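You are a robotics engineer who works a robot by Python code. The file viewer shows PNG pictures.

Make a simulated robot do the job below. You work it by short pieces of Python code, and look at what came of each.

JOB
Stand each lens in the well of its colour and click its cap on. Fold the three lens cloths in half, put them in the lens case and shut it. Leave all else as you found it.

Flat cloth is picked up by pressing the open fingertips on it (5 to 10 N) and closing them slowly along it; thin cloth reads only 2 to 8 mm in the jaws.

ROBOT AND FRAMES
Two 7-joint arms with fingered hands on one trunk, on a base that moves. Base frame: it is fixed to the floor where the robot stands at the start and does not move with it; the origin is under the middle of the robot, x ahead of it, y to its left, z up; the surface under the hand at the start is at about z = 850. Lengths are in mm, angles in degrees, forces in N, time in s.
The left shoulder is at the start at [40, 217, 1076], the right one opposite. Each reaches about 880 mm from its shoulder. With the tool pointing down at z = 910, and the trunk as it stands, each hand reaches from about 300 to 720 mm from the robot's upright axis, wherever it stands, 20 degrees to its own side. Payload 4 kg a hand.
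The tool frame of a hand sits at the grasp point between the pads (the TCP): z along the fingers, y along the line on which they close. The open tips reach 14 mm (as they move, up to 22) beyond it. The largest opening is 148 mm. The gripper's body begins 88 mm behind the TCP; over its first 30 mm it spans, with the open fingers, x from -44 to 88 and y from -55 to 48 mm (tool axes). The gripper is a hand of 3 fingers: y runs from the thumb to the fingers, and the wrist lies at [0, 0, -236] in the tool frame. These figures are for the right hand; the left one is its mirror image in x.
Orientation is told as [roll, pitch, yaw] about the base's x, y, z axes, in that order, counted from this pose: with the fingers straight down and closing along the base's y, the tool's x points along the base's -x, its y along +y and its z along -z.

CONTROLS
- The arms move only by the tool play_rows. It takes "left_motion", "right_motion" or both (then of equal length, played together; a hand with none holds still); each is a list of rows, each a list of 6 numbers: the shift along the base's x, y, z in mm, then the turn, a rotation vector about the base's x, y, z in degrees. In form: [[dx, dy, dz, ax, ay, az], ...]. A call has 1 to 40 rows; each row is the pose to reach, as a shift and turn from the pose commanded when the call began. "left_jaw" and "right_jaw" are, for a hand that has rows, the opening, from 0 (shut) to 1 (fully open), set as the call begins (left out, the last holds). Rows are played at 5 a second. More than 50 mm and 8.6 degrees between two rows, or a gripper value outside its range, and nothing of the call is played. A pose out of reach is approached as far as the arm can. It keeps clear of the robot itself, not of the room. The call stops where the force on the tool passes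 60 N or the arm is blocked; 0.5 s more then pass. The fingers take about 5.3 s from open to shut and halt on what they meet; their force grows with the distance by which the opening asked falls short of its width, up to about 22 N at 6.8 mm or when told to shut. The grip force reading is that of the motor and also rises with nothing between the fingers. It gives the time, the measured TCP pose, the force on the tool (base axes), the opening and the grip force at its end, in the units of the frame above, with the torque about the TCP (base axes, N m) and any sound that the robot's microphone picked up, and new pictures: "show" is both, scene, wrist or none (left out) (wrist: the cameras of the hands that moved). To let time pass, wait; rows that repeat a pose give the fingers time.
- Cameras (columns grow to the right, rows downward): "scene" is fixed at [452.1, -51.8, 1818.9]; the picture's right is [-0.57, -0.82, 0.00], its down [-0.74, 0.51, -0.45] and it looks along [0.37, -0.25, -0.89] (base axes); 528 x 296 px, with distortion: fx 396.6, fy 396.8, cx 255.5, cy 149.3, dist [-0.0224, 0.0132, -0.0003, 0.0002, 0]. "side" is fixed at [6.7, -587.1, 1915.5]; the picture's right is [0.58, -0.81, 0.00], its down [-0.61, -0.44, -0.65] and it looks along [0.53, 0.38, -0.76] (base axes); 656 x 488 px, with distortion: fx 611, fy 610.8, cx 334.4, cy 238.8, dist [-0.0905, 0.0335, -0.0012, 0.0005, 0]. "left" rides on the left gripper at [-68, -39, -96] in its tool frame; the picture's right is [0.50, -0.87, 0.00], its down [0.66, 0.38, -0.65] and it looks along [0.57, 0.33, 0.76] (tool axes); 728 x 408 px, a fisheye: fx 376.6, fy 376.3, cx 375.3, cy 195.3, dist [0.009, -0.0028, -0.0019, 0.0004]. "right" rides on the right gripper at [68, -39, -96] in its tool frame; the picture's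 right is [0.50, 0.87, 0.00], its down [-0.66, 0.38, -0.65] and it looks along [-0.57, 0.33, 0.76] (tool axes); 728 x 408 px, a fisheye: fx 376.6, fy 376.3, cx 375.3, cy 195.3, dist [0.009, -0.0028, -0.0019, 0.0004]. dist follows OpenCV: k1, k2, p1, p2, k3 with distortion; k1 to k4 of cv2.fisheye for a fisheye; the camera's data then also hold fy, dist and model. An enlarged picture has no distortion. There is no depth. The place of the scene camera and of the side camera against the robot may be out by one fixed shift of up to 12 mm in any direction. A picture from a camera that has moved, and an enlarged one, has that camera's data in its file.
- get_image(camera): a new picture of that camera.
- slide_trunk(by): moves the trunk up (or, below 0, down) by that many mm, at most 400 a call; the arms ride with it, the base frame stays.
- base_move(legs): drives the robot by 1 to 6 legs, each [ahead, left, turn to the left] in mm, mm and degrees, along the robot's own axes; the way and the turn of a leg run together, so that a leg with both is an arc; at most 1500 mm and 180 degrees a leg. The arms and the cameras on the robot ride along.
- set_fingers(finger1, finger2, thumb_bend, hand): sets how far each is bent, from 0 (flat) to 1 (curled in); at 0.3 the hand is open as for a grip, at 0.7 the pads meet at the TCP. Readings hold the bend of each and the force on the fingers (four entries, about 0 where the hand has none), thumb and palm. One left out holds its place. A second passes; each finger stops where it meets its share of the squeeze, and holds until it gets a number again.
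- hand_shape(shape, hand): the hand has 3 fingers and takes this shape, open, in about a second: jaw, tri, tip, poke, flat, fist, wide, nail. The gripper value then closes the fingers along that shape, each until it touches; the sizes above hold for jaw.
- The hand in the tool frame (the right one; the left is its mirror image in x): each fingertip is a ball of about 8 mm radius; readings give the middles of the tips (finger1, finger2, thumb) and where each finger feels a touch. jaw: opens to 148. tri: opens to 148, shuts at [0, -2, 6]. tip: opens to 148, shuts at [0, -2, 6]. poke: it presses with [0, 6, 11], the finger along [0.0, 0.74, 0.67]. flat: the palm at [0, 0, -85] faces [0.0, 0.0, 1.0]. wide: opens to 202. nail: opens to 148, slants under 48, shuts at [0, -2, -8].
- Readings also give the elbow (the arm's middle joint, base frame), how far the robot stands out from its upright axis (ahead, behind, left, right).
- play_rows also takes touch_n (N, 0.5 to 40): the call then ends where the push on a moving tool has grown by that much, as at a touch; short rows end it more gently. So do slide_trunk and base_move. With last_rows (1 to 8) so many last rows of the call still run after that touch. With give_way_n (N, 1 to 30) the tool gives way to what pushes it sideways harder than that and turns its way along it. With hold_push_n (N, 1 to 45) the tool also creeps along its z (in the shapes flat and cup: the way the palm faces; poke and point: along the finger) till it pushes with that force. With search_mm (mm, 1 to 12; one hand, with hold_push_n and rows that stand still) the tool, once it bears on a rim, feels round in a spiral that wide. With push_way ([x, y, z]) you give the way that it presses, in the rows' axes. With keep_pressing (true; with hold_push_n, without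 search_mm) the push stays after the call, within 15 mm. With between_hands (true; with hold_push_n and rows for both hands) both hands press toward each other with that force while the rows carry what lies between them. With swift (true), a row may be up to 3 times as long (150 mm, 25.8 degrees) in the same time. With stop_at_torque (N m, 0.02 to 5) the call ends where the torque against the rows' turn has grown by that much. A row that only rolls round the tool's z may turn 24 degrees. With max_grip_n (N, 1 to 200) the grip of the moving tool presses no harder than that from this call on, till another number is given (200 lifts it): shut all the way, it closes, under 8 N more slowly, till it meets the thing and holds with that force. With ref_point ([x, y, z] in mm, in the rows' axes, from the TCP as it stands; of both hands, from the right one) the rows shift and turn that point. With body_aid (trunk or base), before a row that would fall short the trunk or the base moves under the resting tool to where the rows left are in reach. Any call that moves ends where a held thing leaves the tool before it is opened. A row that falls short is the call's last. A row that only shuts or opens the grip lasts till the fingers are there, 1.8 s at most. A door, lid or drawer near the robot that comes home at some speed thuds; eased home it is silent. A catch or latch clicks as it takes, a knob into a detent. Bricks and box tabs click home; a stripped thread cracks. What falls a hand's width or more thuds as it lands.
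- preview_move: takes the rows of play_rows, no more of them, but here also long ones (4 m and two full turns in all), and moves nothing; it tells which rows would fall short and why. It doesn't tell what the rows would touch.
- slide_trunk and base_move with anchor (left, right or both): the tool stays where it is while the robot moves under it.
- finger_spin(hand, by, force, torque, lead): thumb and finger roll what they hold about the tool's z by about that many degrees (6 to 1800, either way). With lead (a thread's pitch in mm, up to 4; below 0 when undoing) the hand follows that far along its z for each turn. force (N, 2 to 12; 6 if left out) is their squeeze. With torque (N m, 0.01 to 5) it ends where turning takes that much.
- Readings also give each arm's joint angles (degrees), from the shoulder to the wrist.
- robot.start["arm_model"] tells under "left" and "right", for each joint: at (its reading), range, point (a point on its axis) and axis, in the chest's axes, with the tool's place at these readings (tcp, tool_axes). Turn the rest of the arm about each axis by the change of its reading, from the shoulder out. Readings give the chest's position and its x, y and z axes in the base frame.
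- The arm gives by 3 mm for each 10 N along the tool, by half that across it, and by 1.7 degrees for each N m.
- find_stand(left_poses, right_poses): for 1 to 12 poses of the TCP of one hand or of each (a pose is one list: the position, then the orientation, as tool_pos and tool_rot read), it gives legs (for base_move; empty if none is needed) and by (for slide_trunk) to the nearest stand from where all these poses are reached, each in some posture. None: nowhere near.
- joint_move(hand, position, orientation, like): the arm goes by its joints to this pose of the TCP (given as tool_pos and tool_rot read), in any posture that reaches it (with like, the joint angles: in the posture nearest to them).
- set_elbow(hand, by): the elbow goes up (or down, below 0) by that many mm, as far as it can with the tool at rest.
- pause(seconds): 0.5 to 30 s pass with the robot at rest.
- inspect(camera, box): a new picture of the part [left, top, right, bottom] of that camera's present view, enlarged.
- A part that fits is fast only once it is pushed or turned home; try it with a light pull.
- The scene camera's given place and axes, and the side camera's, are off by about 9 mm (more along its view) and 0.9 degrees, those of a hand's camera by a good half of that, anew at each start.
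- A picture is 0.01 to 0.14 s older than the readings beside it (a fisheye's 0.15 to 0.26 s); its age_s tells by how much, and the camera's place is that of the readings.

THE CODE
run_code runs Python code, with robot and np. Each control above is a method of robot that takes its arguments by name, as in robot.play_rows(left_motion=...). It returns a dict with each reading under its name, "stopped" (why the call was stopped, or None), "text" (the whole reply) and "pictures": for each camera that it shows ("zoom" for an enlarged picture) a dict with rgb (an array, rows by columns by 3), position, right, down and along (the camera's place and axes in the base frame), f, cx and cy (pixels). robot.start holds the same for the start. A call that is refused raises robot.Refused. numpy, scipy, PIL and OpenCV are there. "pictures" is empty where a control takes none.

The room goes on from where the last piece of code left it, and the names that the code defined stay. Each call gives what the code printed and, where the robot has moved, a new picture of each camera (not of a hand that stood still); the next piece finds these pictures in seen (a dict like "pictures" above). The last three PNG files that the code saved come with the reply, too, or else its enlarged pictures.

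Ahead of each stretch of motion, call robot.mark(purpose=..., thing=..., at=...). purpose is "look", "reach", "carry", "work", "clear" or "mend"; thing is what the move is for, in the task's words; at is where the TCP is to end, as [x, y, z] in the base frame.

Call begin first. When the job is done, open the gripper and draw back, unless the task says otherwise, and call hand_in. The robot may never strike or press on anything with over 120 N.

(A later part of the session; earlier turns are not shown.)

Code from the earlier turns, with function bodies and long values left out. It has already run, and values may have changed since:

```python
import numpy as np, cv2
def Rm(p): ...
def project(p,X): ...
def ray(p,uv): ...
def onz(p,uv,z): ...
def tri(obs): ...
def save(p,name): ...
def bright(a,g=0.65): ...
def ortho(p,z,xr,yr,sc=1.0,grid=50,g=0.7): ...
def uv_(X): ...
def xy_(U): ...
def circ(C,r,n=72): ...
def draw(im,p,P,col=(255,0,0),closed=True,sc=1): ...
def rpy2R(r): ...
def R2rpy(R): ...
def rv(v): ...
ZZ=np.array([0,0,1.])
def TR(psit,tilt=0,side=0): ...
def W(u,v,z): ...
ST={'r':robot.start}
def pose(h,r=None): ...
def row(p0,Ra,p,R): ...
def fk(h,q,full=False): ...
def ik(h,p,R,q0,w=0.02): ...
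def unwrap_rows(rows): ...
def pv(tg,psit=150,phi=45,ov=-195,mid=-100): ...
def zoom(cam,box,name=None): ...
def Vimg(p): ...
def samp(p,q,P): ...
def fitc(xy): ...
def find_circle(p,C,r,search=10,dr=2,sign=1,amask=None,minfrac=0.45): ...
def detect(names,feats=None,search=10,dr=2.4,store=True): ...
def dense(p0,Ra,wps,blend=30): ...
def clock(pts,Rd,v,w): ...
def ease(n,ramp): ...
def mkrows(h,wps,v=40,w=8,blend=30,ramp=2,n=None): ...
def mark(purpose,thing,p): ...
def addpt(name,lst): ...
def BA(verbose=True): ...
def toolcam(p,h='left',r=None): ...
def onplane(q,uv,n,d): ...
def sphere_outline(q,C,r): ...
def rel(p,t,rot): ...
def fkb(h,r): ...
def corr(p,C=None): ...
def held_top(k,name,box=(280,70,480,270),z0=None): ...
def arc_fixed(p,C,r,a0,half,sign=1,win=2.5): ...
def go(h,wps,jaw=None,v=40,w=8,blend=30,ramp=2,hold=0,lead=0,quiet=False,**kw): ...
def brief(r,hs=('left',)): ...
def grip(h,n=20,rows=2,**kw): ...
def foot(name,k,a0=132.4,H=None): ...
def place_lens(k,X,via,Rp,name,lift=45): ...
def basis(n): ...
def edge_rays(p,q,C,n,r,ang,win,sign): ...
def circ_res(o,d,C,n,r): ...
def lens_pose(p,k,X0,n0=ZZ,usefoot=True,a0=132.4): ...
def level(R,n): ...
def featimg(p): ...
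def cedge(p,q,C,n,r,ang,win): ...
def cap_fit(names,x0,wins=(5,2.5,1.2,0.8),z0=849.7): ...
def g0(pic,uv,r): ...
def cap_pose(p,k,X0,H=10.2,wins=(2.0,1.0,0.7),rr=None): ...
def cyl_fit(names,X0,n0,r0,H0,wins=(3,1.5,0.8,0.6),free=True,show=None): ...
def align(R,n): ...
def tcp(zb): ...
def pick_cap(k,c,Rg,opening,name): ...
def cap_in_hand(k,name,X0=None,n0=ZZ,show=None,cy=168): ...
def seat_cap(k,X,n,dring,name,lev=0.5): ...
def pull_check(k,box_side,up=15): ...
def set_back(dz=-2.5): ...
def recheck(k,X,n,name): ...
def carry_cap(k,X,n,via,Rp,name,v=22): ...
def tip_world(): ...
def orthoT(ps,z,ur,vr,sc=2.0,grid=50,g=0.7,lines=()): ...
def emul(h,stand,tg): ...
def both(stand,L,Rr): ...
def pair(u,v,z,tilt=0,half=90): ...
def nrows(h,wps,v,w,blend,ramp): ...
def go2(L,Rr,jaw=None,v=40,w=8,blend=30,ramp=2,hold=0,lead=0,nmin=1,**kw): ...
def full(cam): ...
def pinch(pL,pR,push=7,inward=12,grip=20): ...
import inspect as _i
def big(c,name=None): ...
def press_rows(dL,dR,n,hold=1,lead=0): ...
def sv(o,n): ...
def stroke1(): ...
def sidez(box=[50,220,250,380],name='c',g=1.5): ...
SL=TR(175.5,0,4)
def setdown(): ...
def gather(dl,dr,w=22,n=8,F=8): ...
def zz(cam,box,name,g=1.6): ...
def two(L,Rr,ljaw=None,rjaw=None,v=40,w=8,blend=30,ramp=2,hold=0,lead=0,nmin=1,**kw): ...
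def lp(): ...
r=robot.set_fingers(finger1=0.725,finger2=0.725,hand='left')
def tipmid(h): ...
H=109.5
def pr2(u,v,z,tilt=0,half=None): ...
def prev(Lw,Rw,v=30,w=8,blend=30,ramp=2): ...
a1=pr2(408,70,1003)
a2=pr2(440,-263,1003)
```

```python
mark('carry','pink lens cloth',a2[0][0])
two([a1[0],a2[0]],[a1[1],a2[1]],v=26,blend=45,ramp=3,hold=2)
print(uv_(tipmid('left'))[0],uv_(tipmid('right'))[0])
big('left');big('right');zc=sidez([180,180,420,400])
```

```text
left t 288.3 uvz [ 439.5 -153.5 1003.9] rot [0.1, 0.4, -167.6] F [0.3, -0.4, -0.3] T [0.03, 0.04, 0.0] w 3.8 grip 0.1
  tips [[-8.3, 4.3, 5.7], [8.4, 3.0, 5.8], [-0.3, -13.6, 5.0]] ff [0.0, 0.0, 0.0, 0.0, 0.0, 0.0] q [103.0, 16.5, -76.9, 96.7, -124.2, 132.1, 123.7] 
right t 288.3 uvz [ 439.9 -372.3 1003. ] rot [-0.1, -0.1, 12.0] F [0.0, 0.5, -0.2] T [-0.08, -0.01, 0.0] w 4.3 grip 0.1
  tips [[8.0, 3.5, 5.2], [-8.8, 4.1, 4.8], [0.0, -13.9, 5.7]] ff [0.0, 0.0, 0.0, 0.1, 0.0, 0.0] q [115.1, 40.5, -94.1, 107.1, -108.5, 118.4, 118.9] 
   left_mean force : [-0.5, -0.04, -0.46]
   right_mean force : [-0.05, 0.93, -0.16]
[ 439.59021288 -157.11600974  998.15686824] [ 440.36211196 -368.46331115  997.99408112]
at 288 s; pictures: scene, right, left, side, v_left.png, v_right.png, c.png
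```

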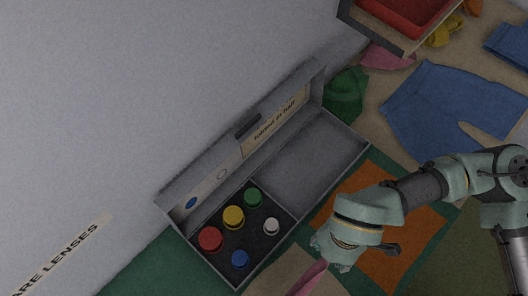

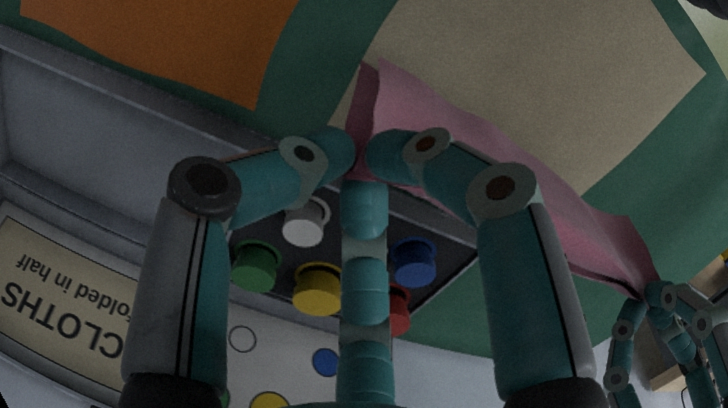

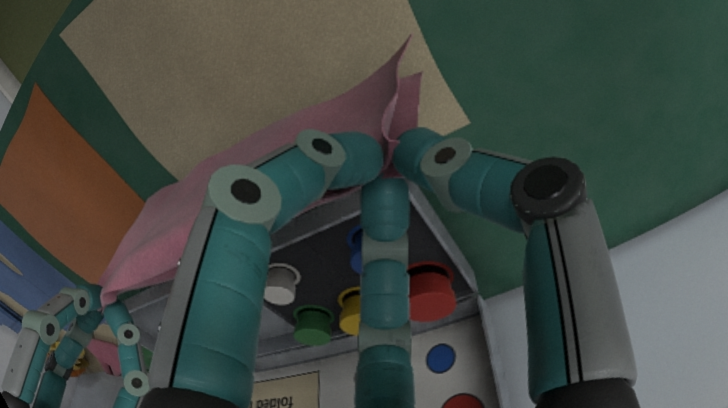

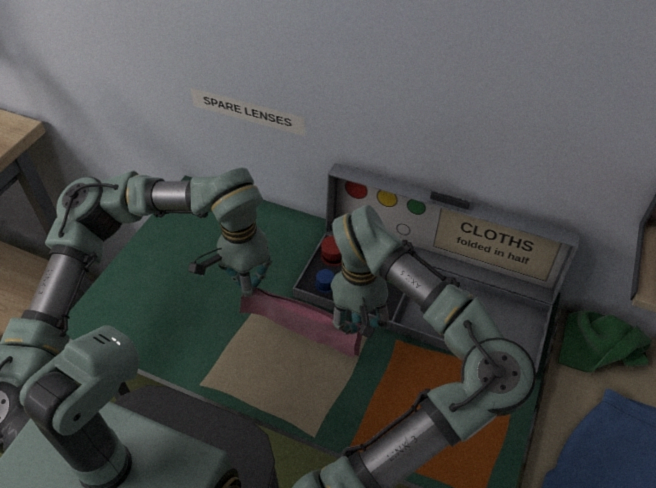

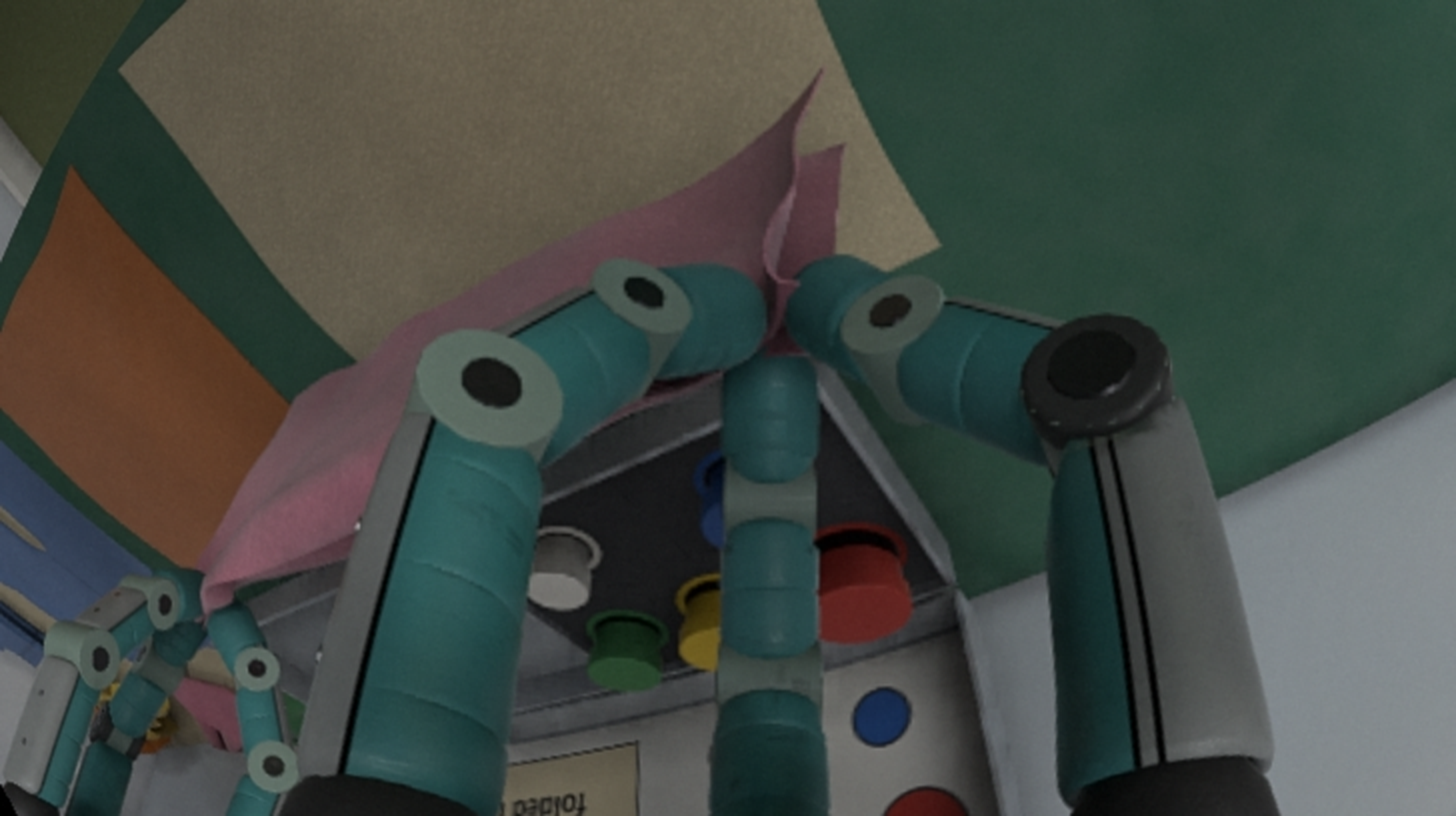

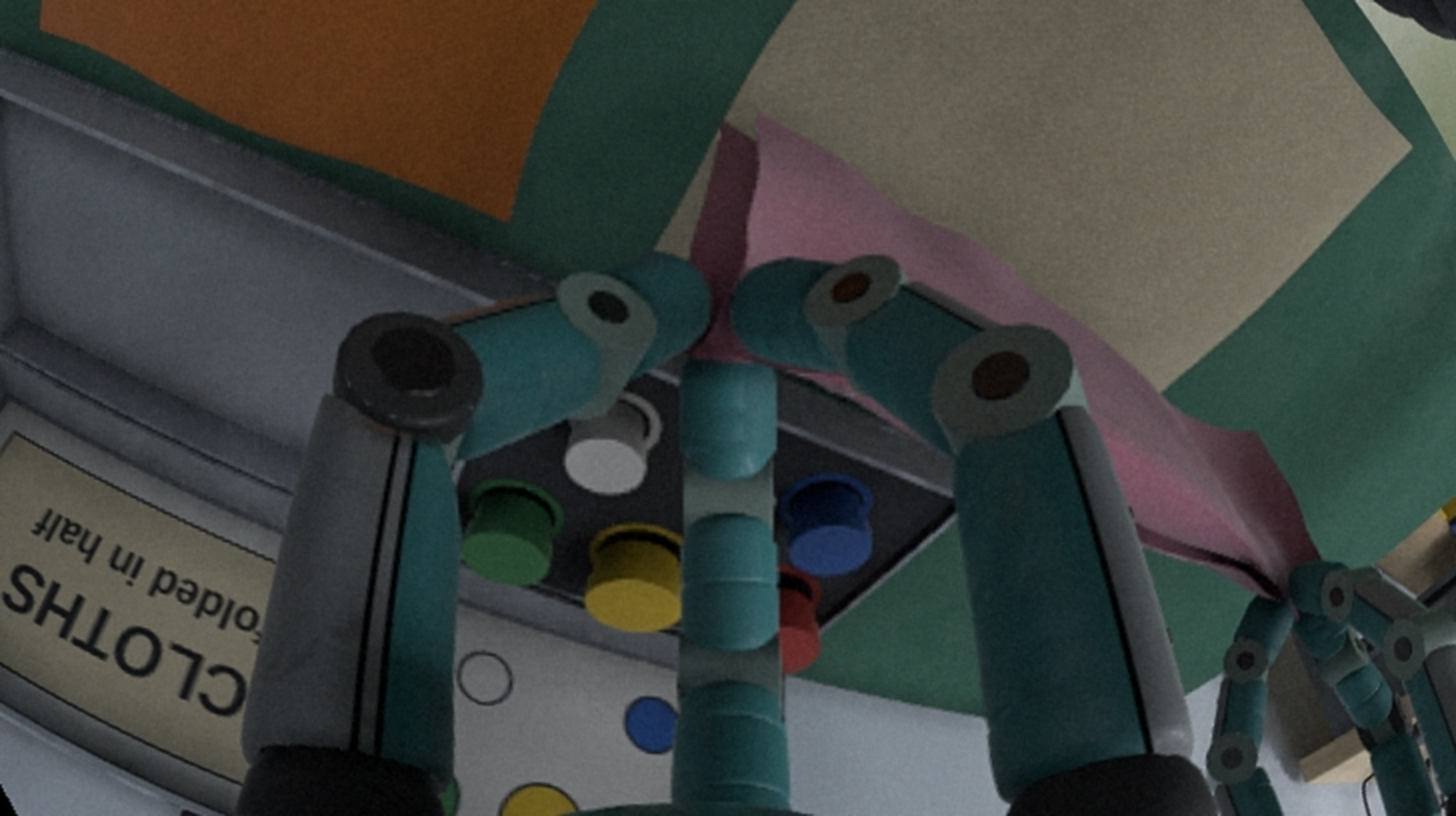

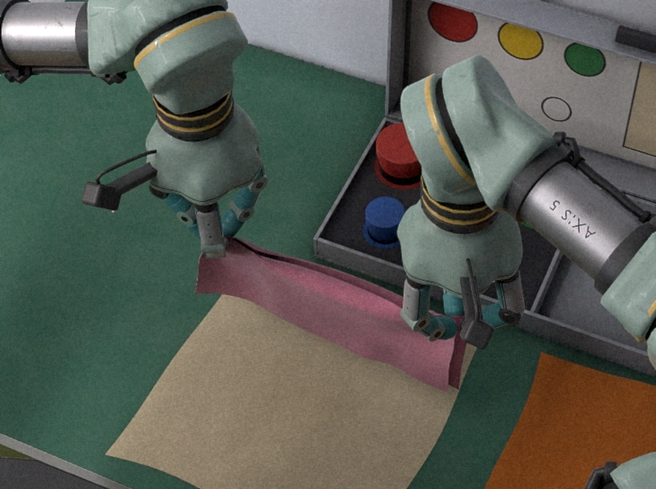

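```python
pl=corr(full('left'));pr=corr(full('right'))
def T3(*obs):
    o=tri(list(obs)); return o
print(T3((pl,(411,35)),(pr,(629,216)),(zc,(196,292))))
for nm,obs in dict(FL=[(pl,(411,35)),(pr,(629,216)),(zc,(196,292))],FR=[(pr,(379,57)),(zc,(448,386))],BR=[(pr,(361,61)),(zc,(459,389))]).items():
    o=tri(obs);X=o[0] if isinstance(o,tuple) else o;print(nm,uv_(X)[0].round(1),o[1] if isinstance(o,tuple) else '')
zz('side',[225,270,380,385],'a',1.8);zz('right',[520,180,700,330],'b',1.8);zz('left',[330,20,480,200],'c',1.8)
```

```text
(array([444.40461665, -31.72817467, 910.28607224]), [0.1, 0.9, 1.0])
FL [ 427.2 -126.4  910.3] [0.1, 0.9, 1.0]
FR [ 425.3 -375.   917.9] [0.6, 0.6]
BR [ 441.1 -378.8  890.7] [0.3, 0.3]
at 288 s; pictures: a.png, b.png, c.png
```

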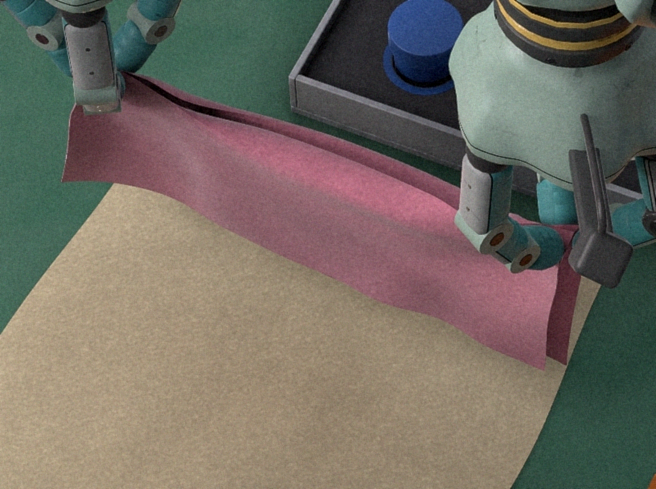

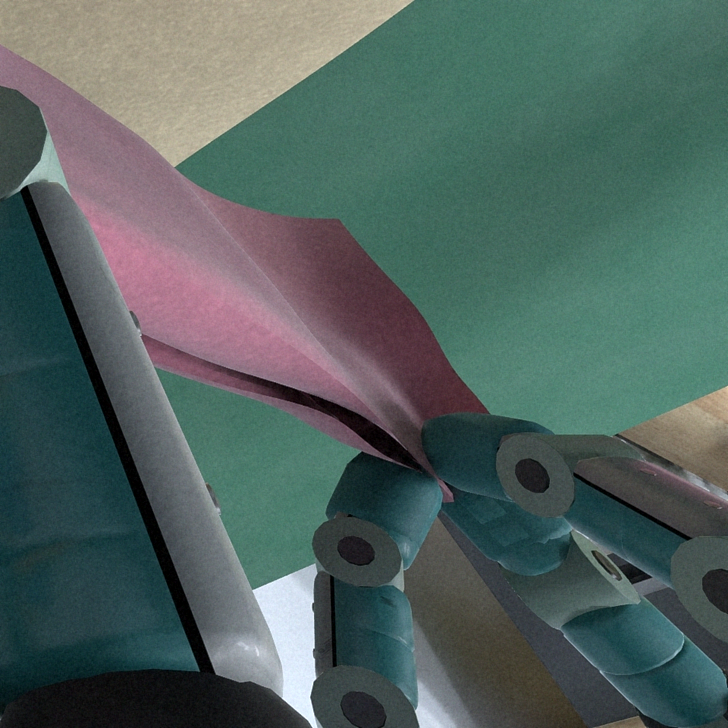

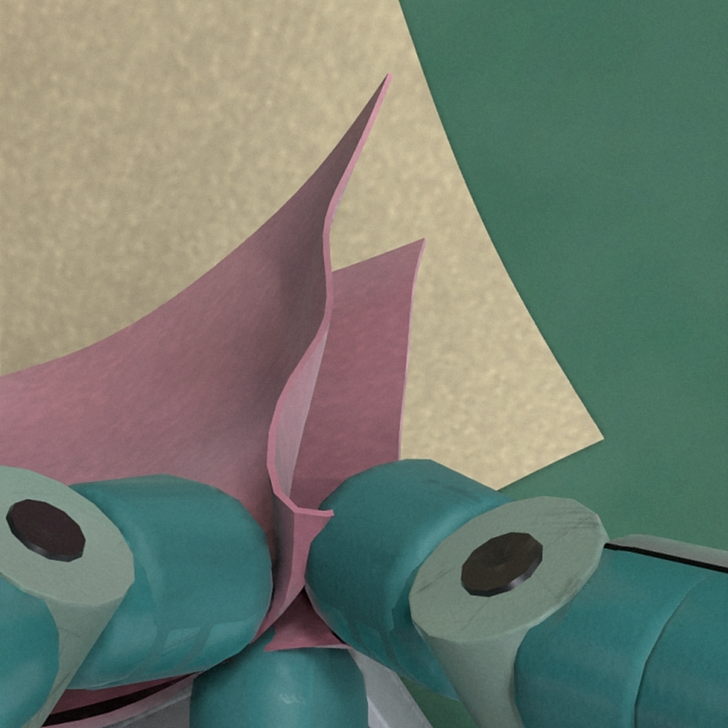

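```python
def wp(lst,half=None):
    ps=[pr2(*x,half=half) for x in lst];return [p[0] for p in ps],[p[1] for p in ps]
for st in [(-2,-480,0),(-8,-480,0),(-2,-520,0),(-2,-450,0)]:
    L,Rr=wp([(560,-554,985,0),(640,-554,930,0),(680,-554,885,0),(695,-554,885,0)]);both(st,L,Rr)
    L,Rr=wp([(403,-245,930,0),(403,-245,866,0)],half=135);both(st,L,Rr)
    L,Rr=wp([(405,-556,930,0),(405,-556,866,0)],half=135);both(st,L,Rr)
```

```text
(-2, -480, 0) ['left hand would fall short: row 3, 4 (row 3: the arm is stretched; short by 35.0 mm and 0.0 degrees; no clear posture reaches the last pose from here; it does with the base 100.0 mm ahead and 0.0 to the left; it does with the tool turned by [7.0, -29.0, 0.0] degrees about the base axes; with body_aid the robot looks for a place from which the rows are in reach)', 'right hand would fall short: row 4 (row 4: the arm is stretched; short by 11.0 mm and 0.0 degrees; no clear posture reaches the last pose from here; it does with the base 100.0 mm ahead and 0.0 to the left; it does with the tool turned by [4.0, -15.0, 0.0] degrees about the base axes; with body_aid the robot looks for a place from which the rows are in reach)', 'left fingertips at the last pose, as now bent (base frame): [[689.0, 4.0, 879.0], [706.0, 9.0, 879.0], [693.0, 24.0, 879.0]]']
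(-2, -480, 0) ['every row is in reach', 'left fingertips at the last pose, as now bent (base frame): [[327.0, 261.0, 860.0], [343.0, 266.0, 860.0], [330.0, 280.0, 860.0]]', 'right fingertips at the last pose, as now bent (base frame): [[388.0, 6.0, 860.0], [405.0, 10.0, 861.0], [400.0, -10.0, 860.0]]']
(-2, -480, 0) ['every row is in reach', 'left fingertips at the last pose, as now bent (base frame): [[402.0, -41.0, 860.0], [418.0, -36.0, 860.0], [405.0, -22.0, 860.0]]', 'right fingertips at the last pose, as now bent (base frame): [[464.0, -296.0, 860.0], [480.0, -292.0, 861.0], [476.0, -311.0, 860.0]]']
(-8, -480, 0) ['left hand would fall short: row 3, 4 (row 3: the arm is stretched; short by 45.0 mm and 0.0 degrees; no clear posture reaches the last pose from here; it does with the base 100.0 mm ahead and 0.0 to the left; it does with the tool turned by [7.0, -29.0, 0.0] degrees about the base axes; with body_aid the robot looks for a place from which the rows are in reach)', 'right hand would fall short: row 3, 4 (row 3: the arm is stretched; short by 3.0 mm and 0.0 degrees; no clear posture reaches the last pose from here; it does with the base 100.0 mm ahead and 0.0 to the left; it does with the tool turned by [26.0, -16.0, 0.0] degrees about the base axes; with body_aid the robot looks for a place from which the rows are in reach)', 'left fingertips at the last pose, as now bent (base frame): [[695.0, 6.0, 879.0], [711.0, 11.0, 879.0], [699.0, 25.0, 879.0]]']
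(-8, -480, 0) ['every row is in reach', 'left fingertips at the last pose, as now bent (base frame): [[333.0, 262.0, 860.0], [349.0, 267.0, 860.0], [336.0, 281.0, 860.0]]', 'right fingertips at the last pose, as now bent (base frame): [[394.0, 7.0, 860.0], [411.0, 11.0, 861.0], [406.0, -8.0, 860.0]]']
(-8, -480, 0) ['every row is in reach', 'left fingertips at the last pose, as now bent (base frame): [[408.0, -40.0, 860.0], [424.0, -35.0, 860.0], [411.0, -20.0, 860.0]]', 'right fingertips at the last pose, as now bent (base frame): [[469.0, -294.0, 860.0], [486.0, -290.0, 861.0], [481.0, -310.0, 860.0]]']
(-2, -520, 0) ['left hand would fall short: row 3, 4 (row 3: the arm is stretched; short by 18.0 mm and 0.0 degrees; no clear posture reaches the last pose from here; it does with the base 100.0 mm ahead and 0.0 to the left; it does with the tool turned by [7.0, -29.0, 0.0] degrees about the base axes; with body_aid the robot looks for a place from which the rows are in reach)', 'right hand would fall short: row 4 (row 4: the arm is stretched; short by 14.0 mm and 0.0 degrees; no clear posture reaches the last pose from here; it does with the base 100.0 mm ahead and 0.0 to the left; it does with the tool turned by [4.0, -15.0, 0.0] degrees about the base axes; with body_aid the robot looks for a place from which the rows are in reach)', 'left fingertips at the last pose, as now bent (base frame): [[680.0, 43.0, 879.0], [696.0, 48.0, 879.0], [683.0, 62.0, 879.0]]']
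(-2, -520, 0) ['every row is in reach', 'left fingertips at the last pose, as now bent (base frame): [[317.0, 300.0, 860.0], [334.0, 304.0, 860.0], [321.0, 319.0, 860.0]]', 'right fingertips at the last pose, as now bent (base frame): [[379.0, 45.0, 860.0], [396.0, 49.0, 861.0], [391.0, 29.0, 860.0]]']
(-2, -520, 0) ['every row is in reach', 'left fingertips at the last pose, as now bent (base frame): [[392.0, -2.0, 860.0], [409.0, 3.0, 860.0], [396.0, 17.0, 860.0]]', 'right fingertips at the last pose, as now bent (base frame): [[454.0, -257.0, 860.0], [471.0, -253.0, 861.0], [466.0, -273.0, 860.0]]']
(-2, -450, 0) ['left hand would fall short: row 3, 4 (row 3: the arm is stretched; short by 51.0 mm and 0.0 degrees; no clear posture reaches the last pose from here; it does with the base 100.0 mm ahead and 0.0 to the left; it does with the tool turned by [7.0, -29.0, 0.0] degrees about the base axes; with body_aid the robot looks for a place from which the rows are in reach)', 'right hand would fall short: row 4 (row 4: the arm is stretched; short by 10.0 mm and 0.0 degrees; no clear posture reaches the last pose from here; it does with the base 100.0 mm ahead and 0.0 to the left; it does with the tool turned by [4.0, -15.0, 0.0] degrees about the base axes; with body_aid the robot looks for a place from which the rows are in reach)', 'left fingertips at the last pose, as now bent (base frame): [[696.0, -25.0, 879.0], [713.0, -20.0, 879.0], [700.0, -6.0, 879.0]]']
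(-2, -450, 0) ['every row is in reach', 'left fingertips at the last pose, as now bent (base frame): [[334.0, 232.0, 860.0], [350.0, 236.0, 860.0], [337.0, 251.0, 860.0]]', 'right fingertips at the last pose, as now bent (base frame): [[396.0, -23.0, 860.0], [412.0, -19.0, 861.0], [408.0, -39.0, 860.0]]']
(-2, -450, 0) ['every row is in reach', 'left fingertips at the last pose, as now bent (base frame): [[409.0, -70.0, 860.0], [425.0, -65.0, 860.0], [413.0, -51.0, 860.0]]', 'right fingertips at the last pose, as now bent (base frame): [[471.0, -325.0, 860.0], [487.0, -321.0, 861.0], [483.0, -341.0, 860.0]]']
at 288 s; pictures: scene, side
```

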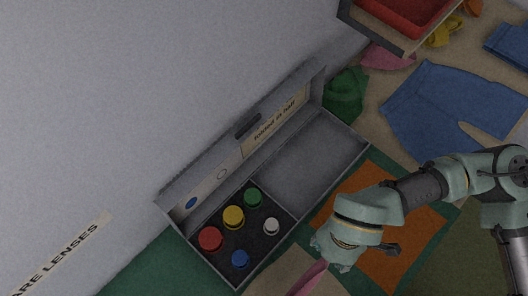

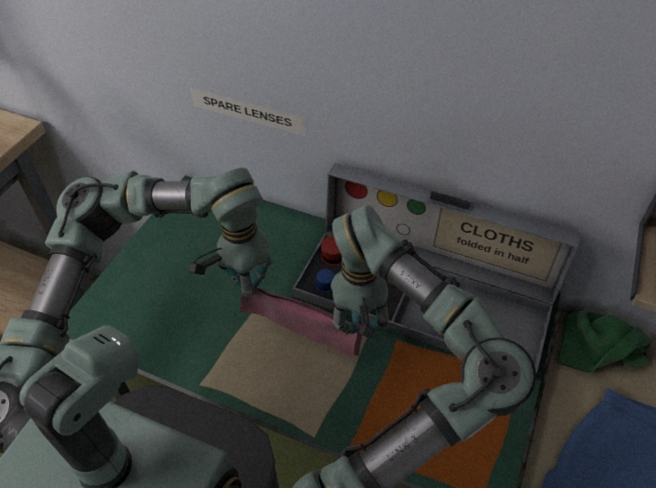

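```python
def both2(st,L,Rr):
    t=robot.preview_move(left_motion=emul('left',st,L),right_motion=emul('right',st,Rr))['text'].split('\n')
    print(st,[x[:95] for x in t if 'fingertips' not in x])
for st in [(-2,-480,0),(-2,-510,0),(-2,-540,0)]:
    for tl in (8,12,16):
        L,Rr=wp([(560,-554,985,4),(640,-554,930,tl),(675,-554,880,tl),(690,-554,880,tl),(700,-554,900,tl)]);print(tl,end=' ');both2(st,L,Rr)
    L,Rr=wp([(403,-245,930,0),(403,-245,866,0)],half=135);both2(st,L,Rr)
```

```text
8 (-2, -480, 0) ['left hand would fall short: row 5 (row 5: the arm is stretched; short by 18.0 mm and 0.0 degree']
12 (-2, -480, 0) ['every row is in reach']
16 (-2, -480, 0) ['every row is in reach']
(-2, -480, 0) ['every row is in reach']
8 (-2, -510, 0) ['every row is in reach']
12 (-2, -510, 0) ['every row is in reach']
16 (-2, -510, 0) ['every row is in reach']
(-2, -510, 0) ['every row is in reach']
8 (-2, -540, 0) ['every row is in reach']
12 (-2, -540, 0) ['every row is in reach']
16 (-2, -540, 0) ['every row is in reach']
(-2, -540, 0) ['every row is in reach']
at 288 s; pictures: scene, side
```

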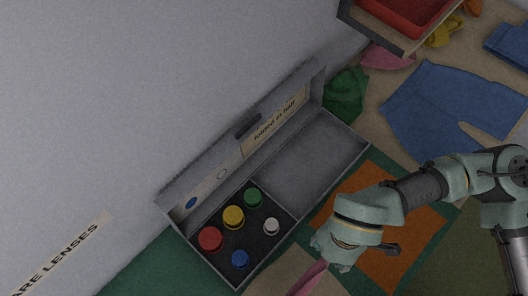

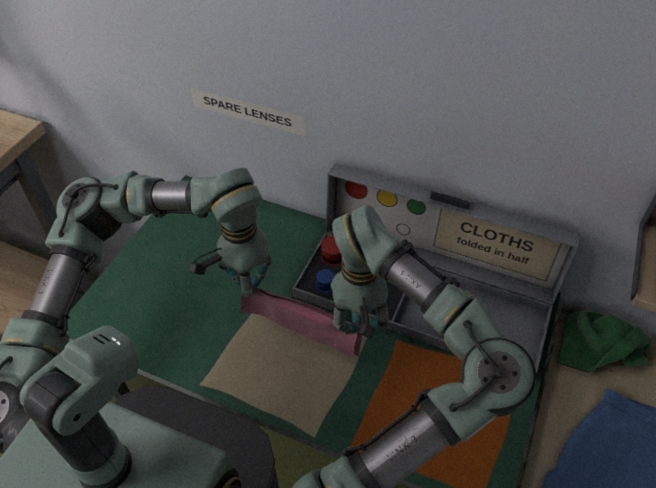

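```python
mark('carry','pink lens cloth',W(450,-470,1003))
r=robot.base_move(legs=[[7,-315,-1.3]]);ST['r']=r;brief(r,('left','right'))
def basepos():
    x,y,h=ST['r']['robot x, y, heading'];return uv_(np.array([x,y,0]))[0][:2].round(1),h
print(basepos(),r['stands out'])
big('left');big('right');zc=sidez([330,220,580,440])
```

```text
left t 291.1 uvz [ 449.9 -489.1 1003.8] rot [0.0, 0.4, -169.3] F [0.1, -0.5, 0.0] T [0.03, 0.03, 0.0] w 3.8 grip 0.2
  tips [[-8.3, 4.3, 5.7], [8.4, 3.0, 5.8], [-0.3, -13.6, 5.0]] ff [0.0, 0.0, 0.0, 0.0, 0.0, 0.0] q [103.0, 16.5, -76.9, 96.7, -124.2, 132.1, 123.8] 
right t 291.1 uvz [ 444.2 -708.  1002.7] rot [0.0, -0.1, 10.3] F [0.3, 0.5, -0.2] T [-0.04, 0.06, 0.02] w 4.3 grip 0.2
  tips [[8.0, 3.5, 5.2], [-8.8, 4.1, 4.8], [0.0, -13.9, 5.7]] ff [0.1, 0.0, 0.0, 0.0, 0.0, 0.0] q [115.1, 40.5, -94.1, 107.1, -108.5, 118.3, 118.8] 
(array([  -3.2, -515.6]), 12.2) [510.0, 280.0, 360.0, 500.0]
at 292 s; pictures: scene, right, left, side, v_left.png, v_right.png, c.png
```

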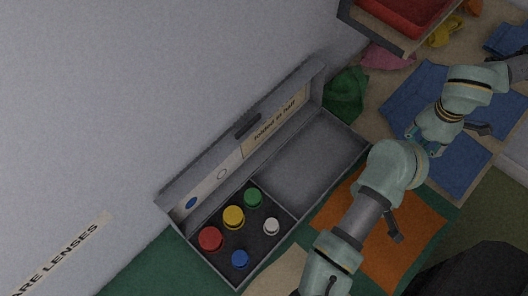

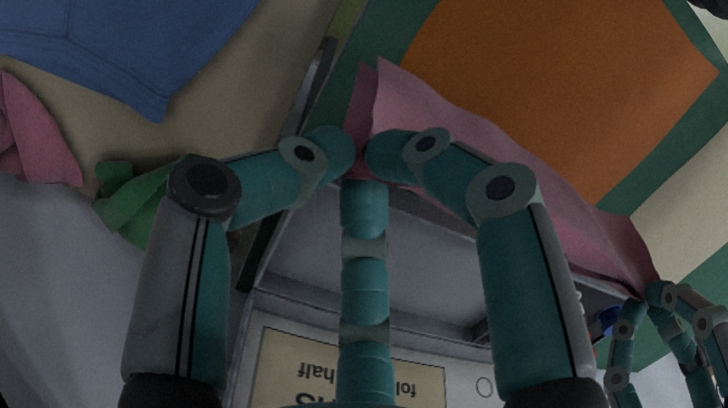

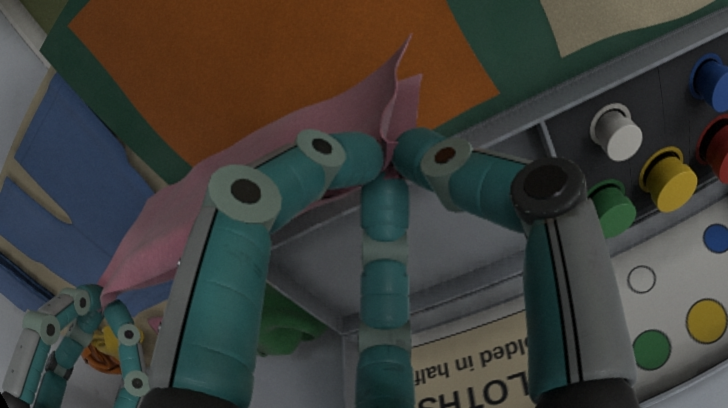

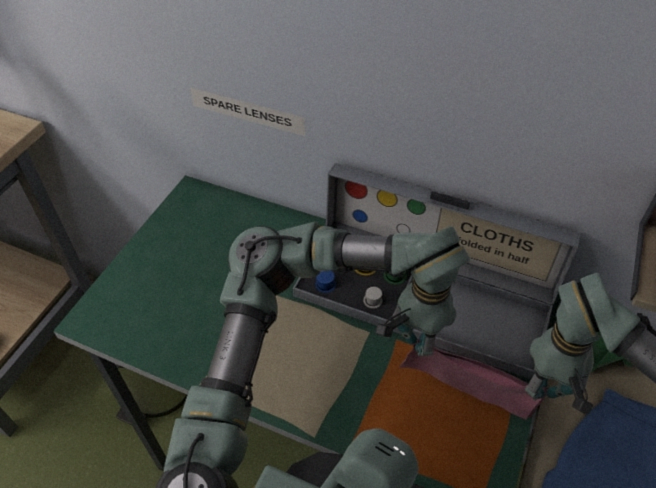

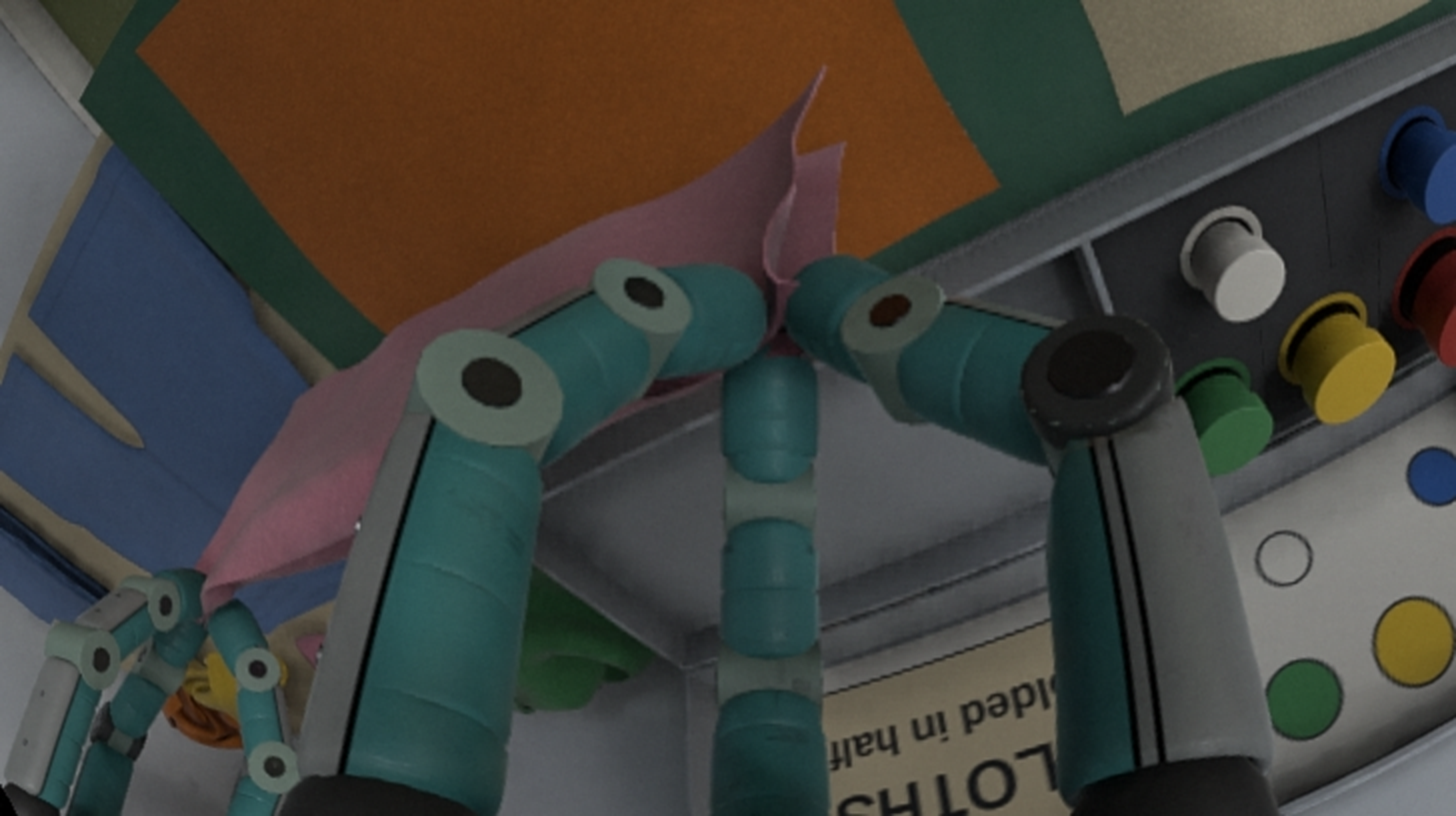

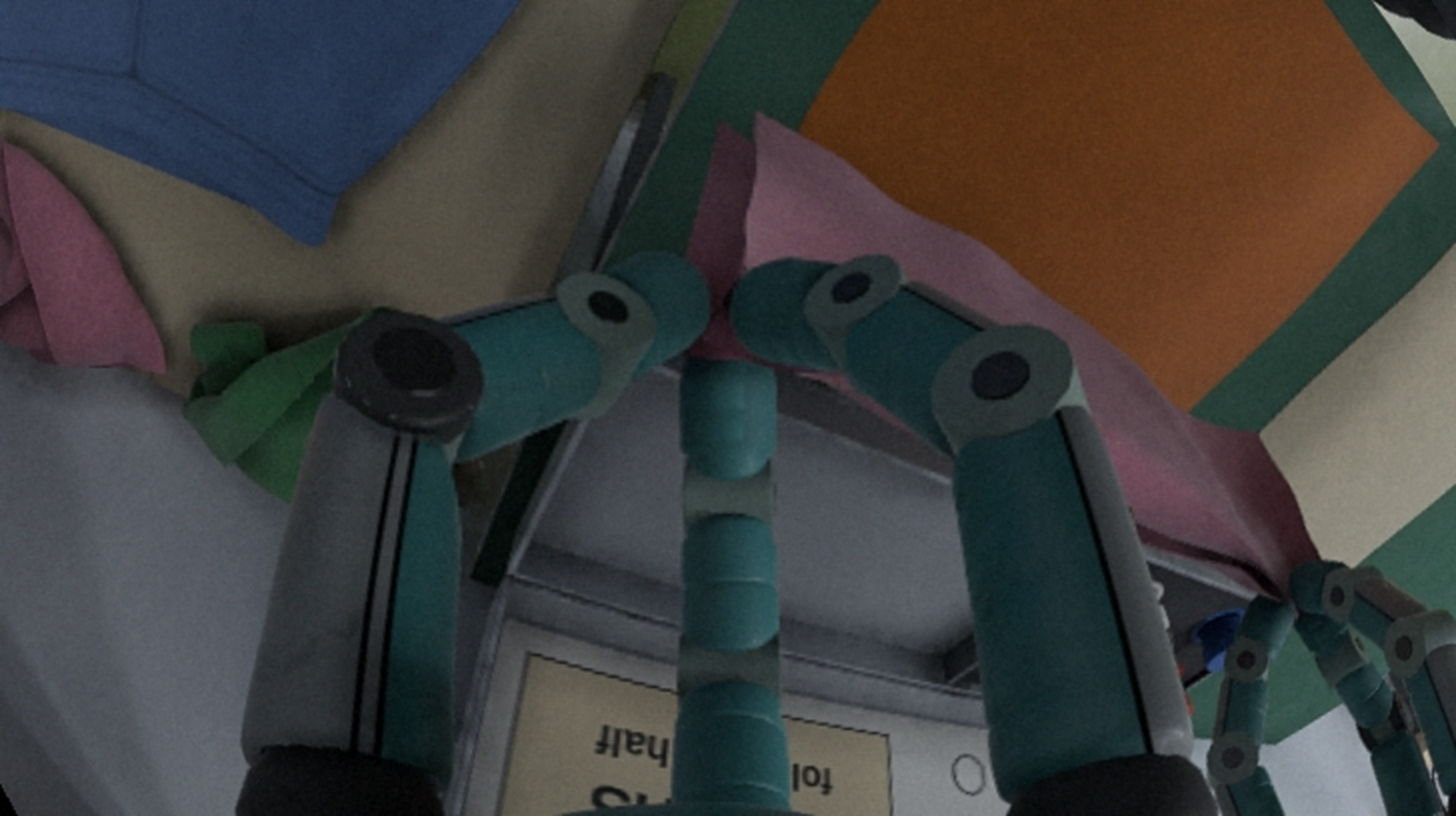

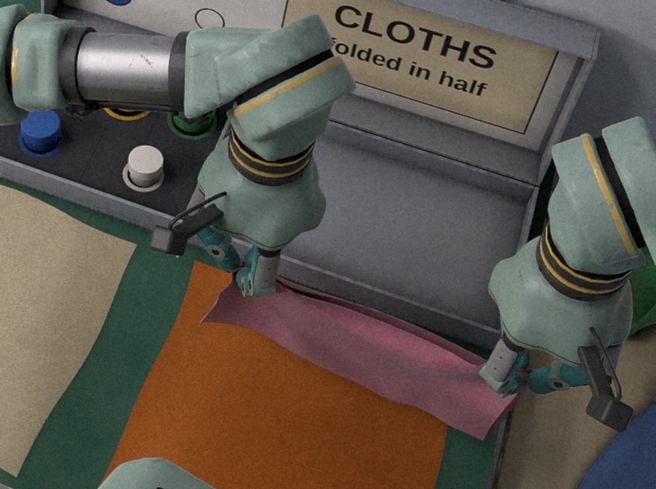

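```python
VC=-561
L,Rr=wp([(505,VC,990,2),(550,VC,970,4),(605,VC,942,7),(650,VC,910,10),(672,VC,890,11)])
prev(L,Rr,v=16,blend=25)
mark('carry','pink lens cloth',L[-1][0])
two(L,Rr,v=16,blend=25,ramp=3,hold=2)
big('left');big('right');zc=sidez([380,230,580,400])
```

```text
19 every row is in reach
left fingertips at the last pose, as now bent (base frame): [[747.0, -301.0, 883.0], [764.0, -297.0, 886.0], [751.0, -282.0, 884.0]]
right fingertips at the last pose, as now bent (base frame): [[793.0, -507.0, 883.0], [809.0, -504.0, 887.0], [804.0, -523.0, 884.0]]
left t 296.7 uvz [ 671.7 -450.6  890.1] rot [-0.1, 11.1, -167.6] F [-0.5, -0.4, 0.7] T [0.03, -0.06, 0.03] w 3.8 grip 0.0
  tips [[-8.3, 4.3, 5.7], [8.4, 3.0, 5.8], [-0.3, -13.6, 5.0]] ff [0.0, 0.0, 0.1, 0.1, 0.0, 0.1] q [92.9, 8.3, -85.3, 52.8, -132.6, 106.3, 100.8] 
right t 296.7 uvz [ 672.  -669.6  890.1] rot [-0.2, -11.0, 12.4] F [-0.4, 0.7, -0.2] T [-0.1, -0.07, 0.0] w 4.3 grip 0.0
  tips [[8.0, 3.5, 5.2], [-8.8, 4.1, 4.8], [0.0, -13.9, 5.7]] ff [0.1, 0.0, 0.0, 0.0, 0.0, 0.0] q [98.3, 18.7, -98.1, 59.0, -117.4, 97.0, 100.5] 
   left_mean force : [-0.67, -0.32, 0.77]
   right_mean force : [-0.63, 0.71, -0.03]
at 297 s; pictures: scene, right, left, side, v_left.png, v_right.png, c.png
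```

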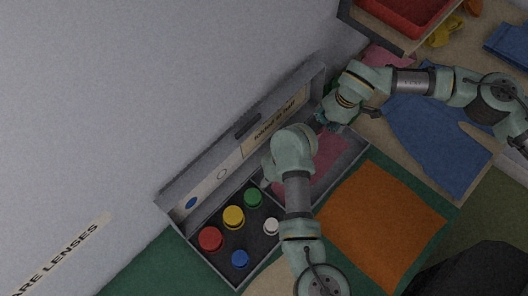

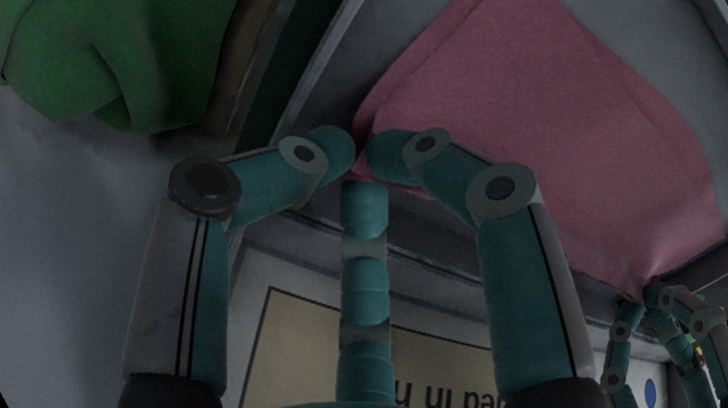

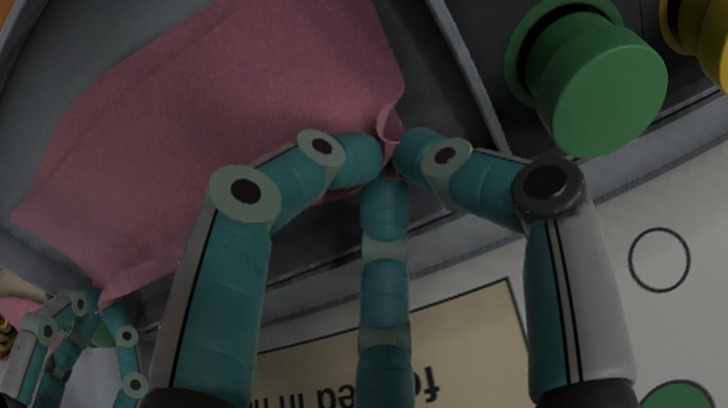

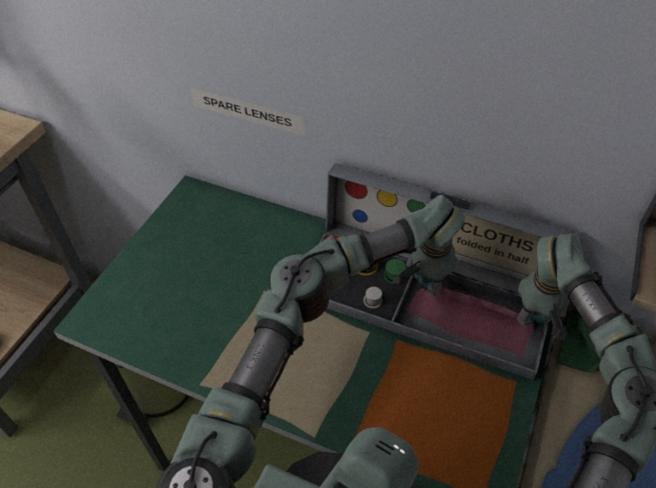

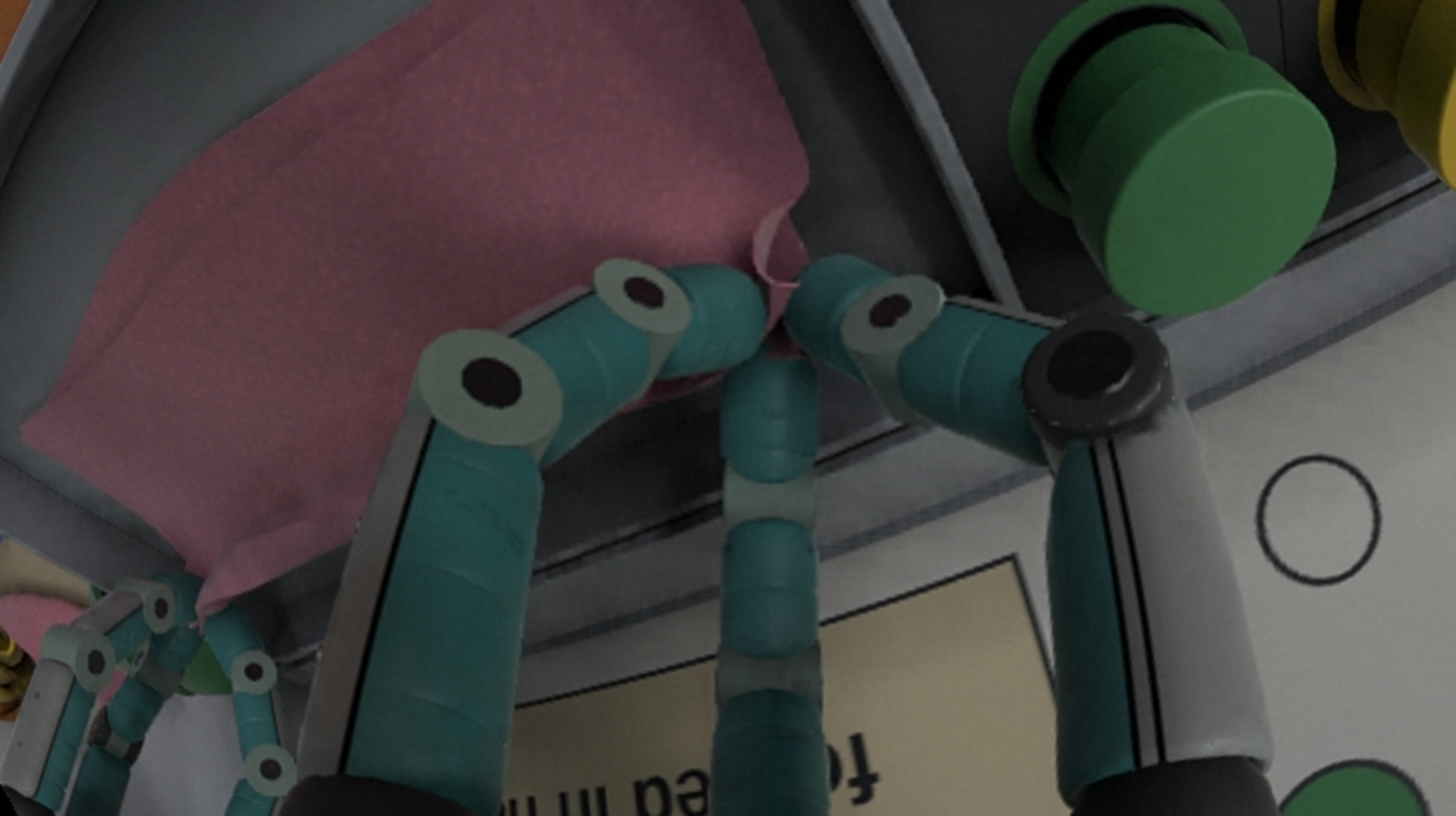

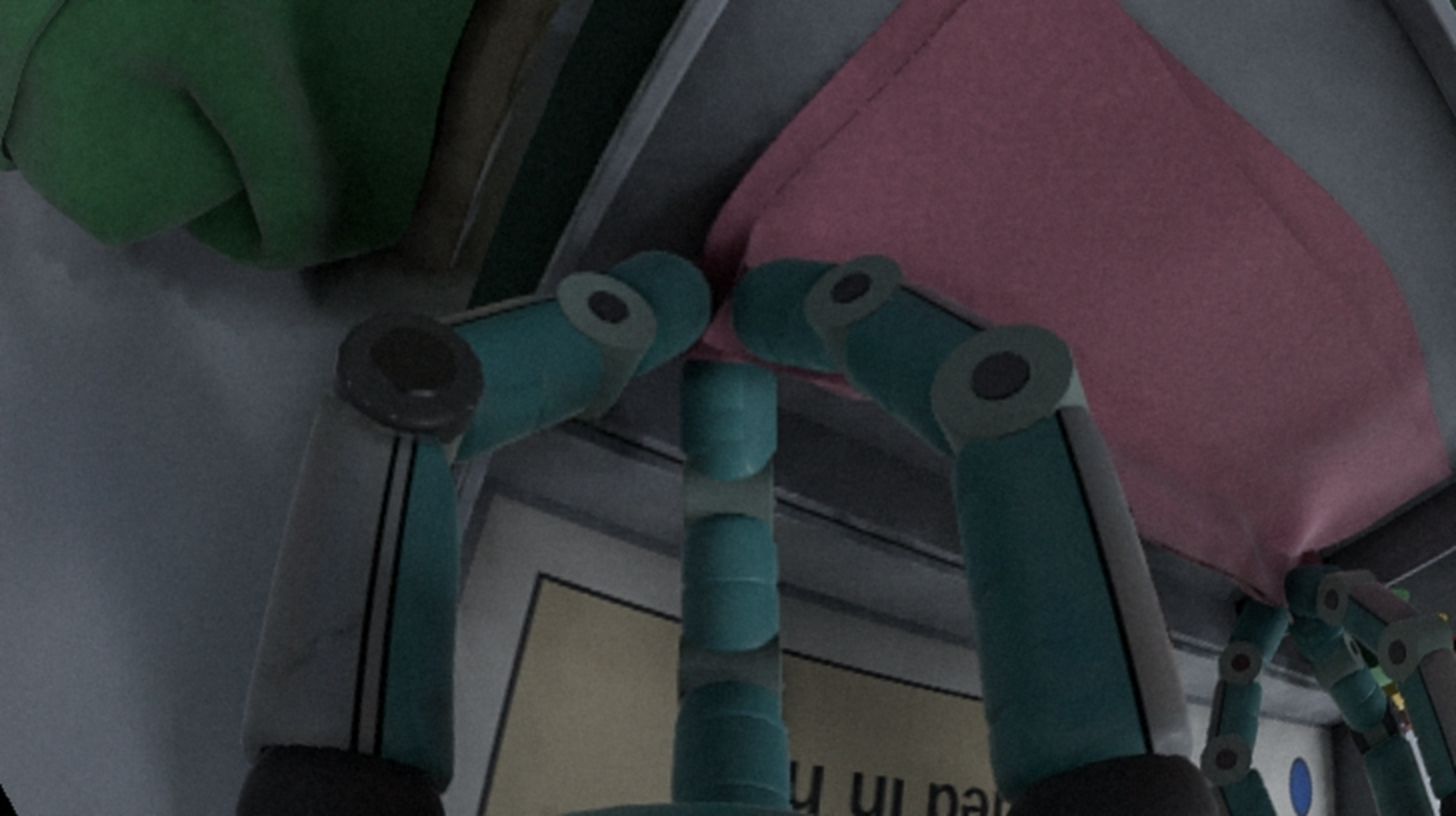

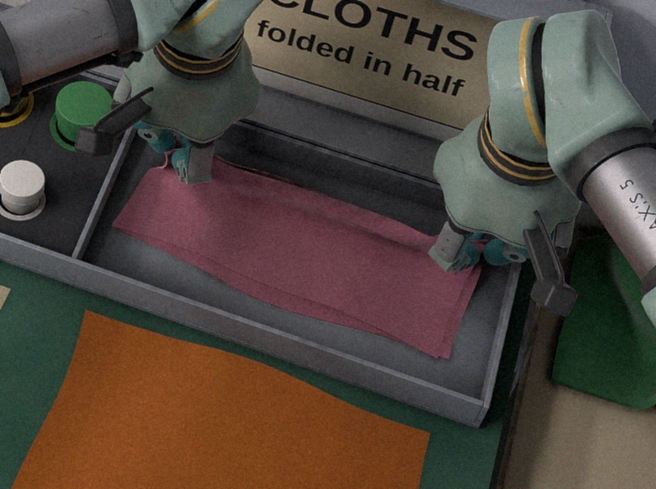

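```python
L,Rr=wp([(682,VC,893,11),(686,VC,912,11),(655,VC,965,9)])
mark('clear','pink lens cloth',L[-1][0])
two(L,Rr,ljaw=24,rjaw=22,v=9,blend=8,ramp=2,lead=3,hold=2)
big('left');big('right');zc=sidez([380,230,580,400])
```

```text
left t 300.2 uvz [ 655.2 -451.9  965.4] rot [0.4, 8.9, -167.7] F [-0.6, -0.1, 0.3] T [-0.01, -0.1, 0.02] w 24.6 grip 0.1
  tips [[-16.5, 9.6, 6.1], [17.1, 10.1, 6.9], [0.1, -20.6, 5.8]] ff [0.0, 0.0, 0.1, 0.0, 0.1, 0.0] q [101.0, 7.7, -86.5, 51.0, -128.8, 114.8, 95.5] 
right t 300.2 uvz [ 655.3 -670.6  965.5] rot [0.2, -9.0, 12.3] F [0.6, 0.1, -0.6] T [-0.02, 0.08, -0.01] w 23.4 grip 0.0
  tips [[15.6, 8.6, 4.7], [-16.9, 9.6, 6.0], [0.4, -19.9, 6.2]] ff [0.1, 0.0, 0.0, 0.1, 0.0, 0.0] q [106.2, 18.5, -99.1, 58.0, -114.2, 105.9, 95.1] 
   left_mean force : [-0.45, -0.02, 0.09]
   right_mean force : [0.49, 0.01, -0.66]
at 300 s; pictures: scene, right, left, side, v_left.png, v_right.png, c.png
```

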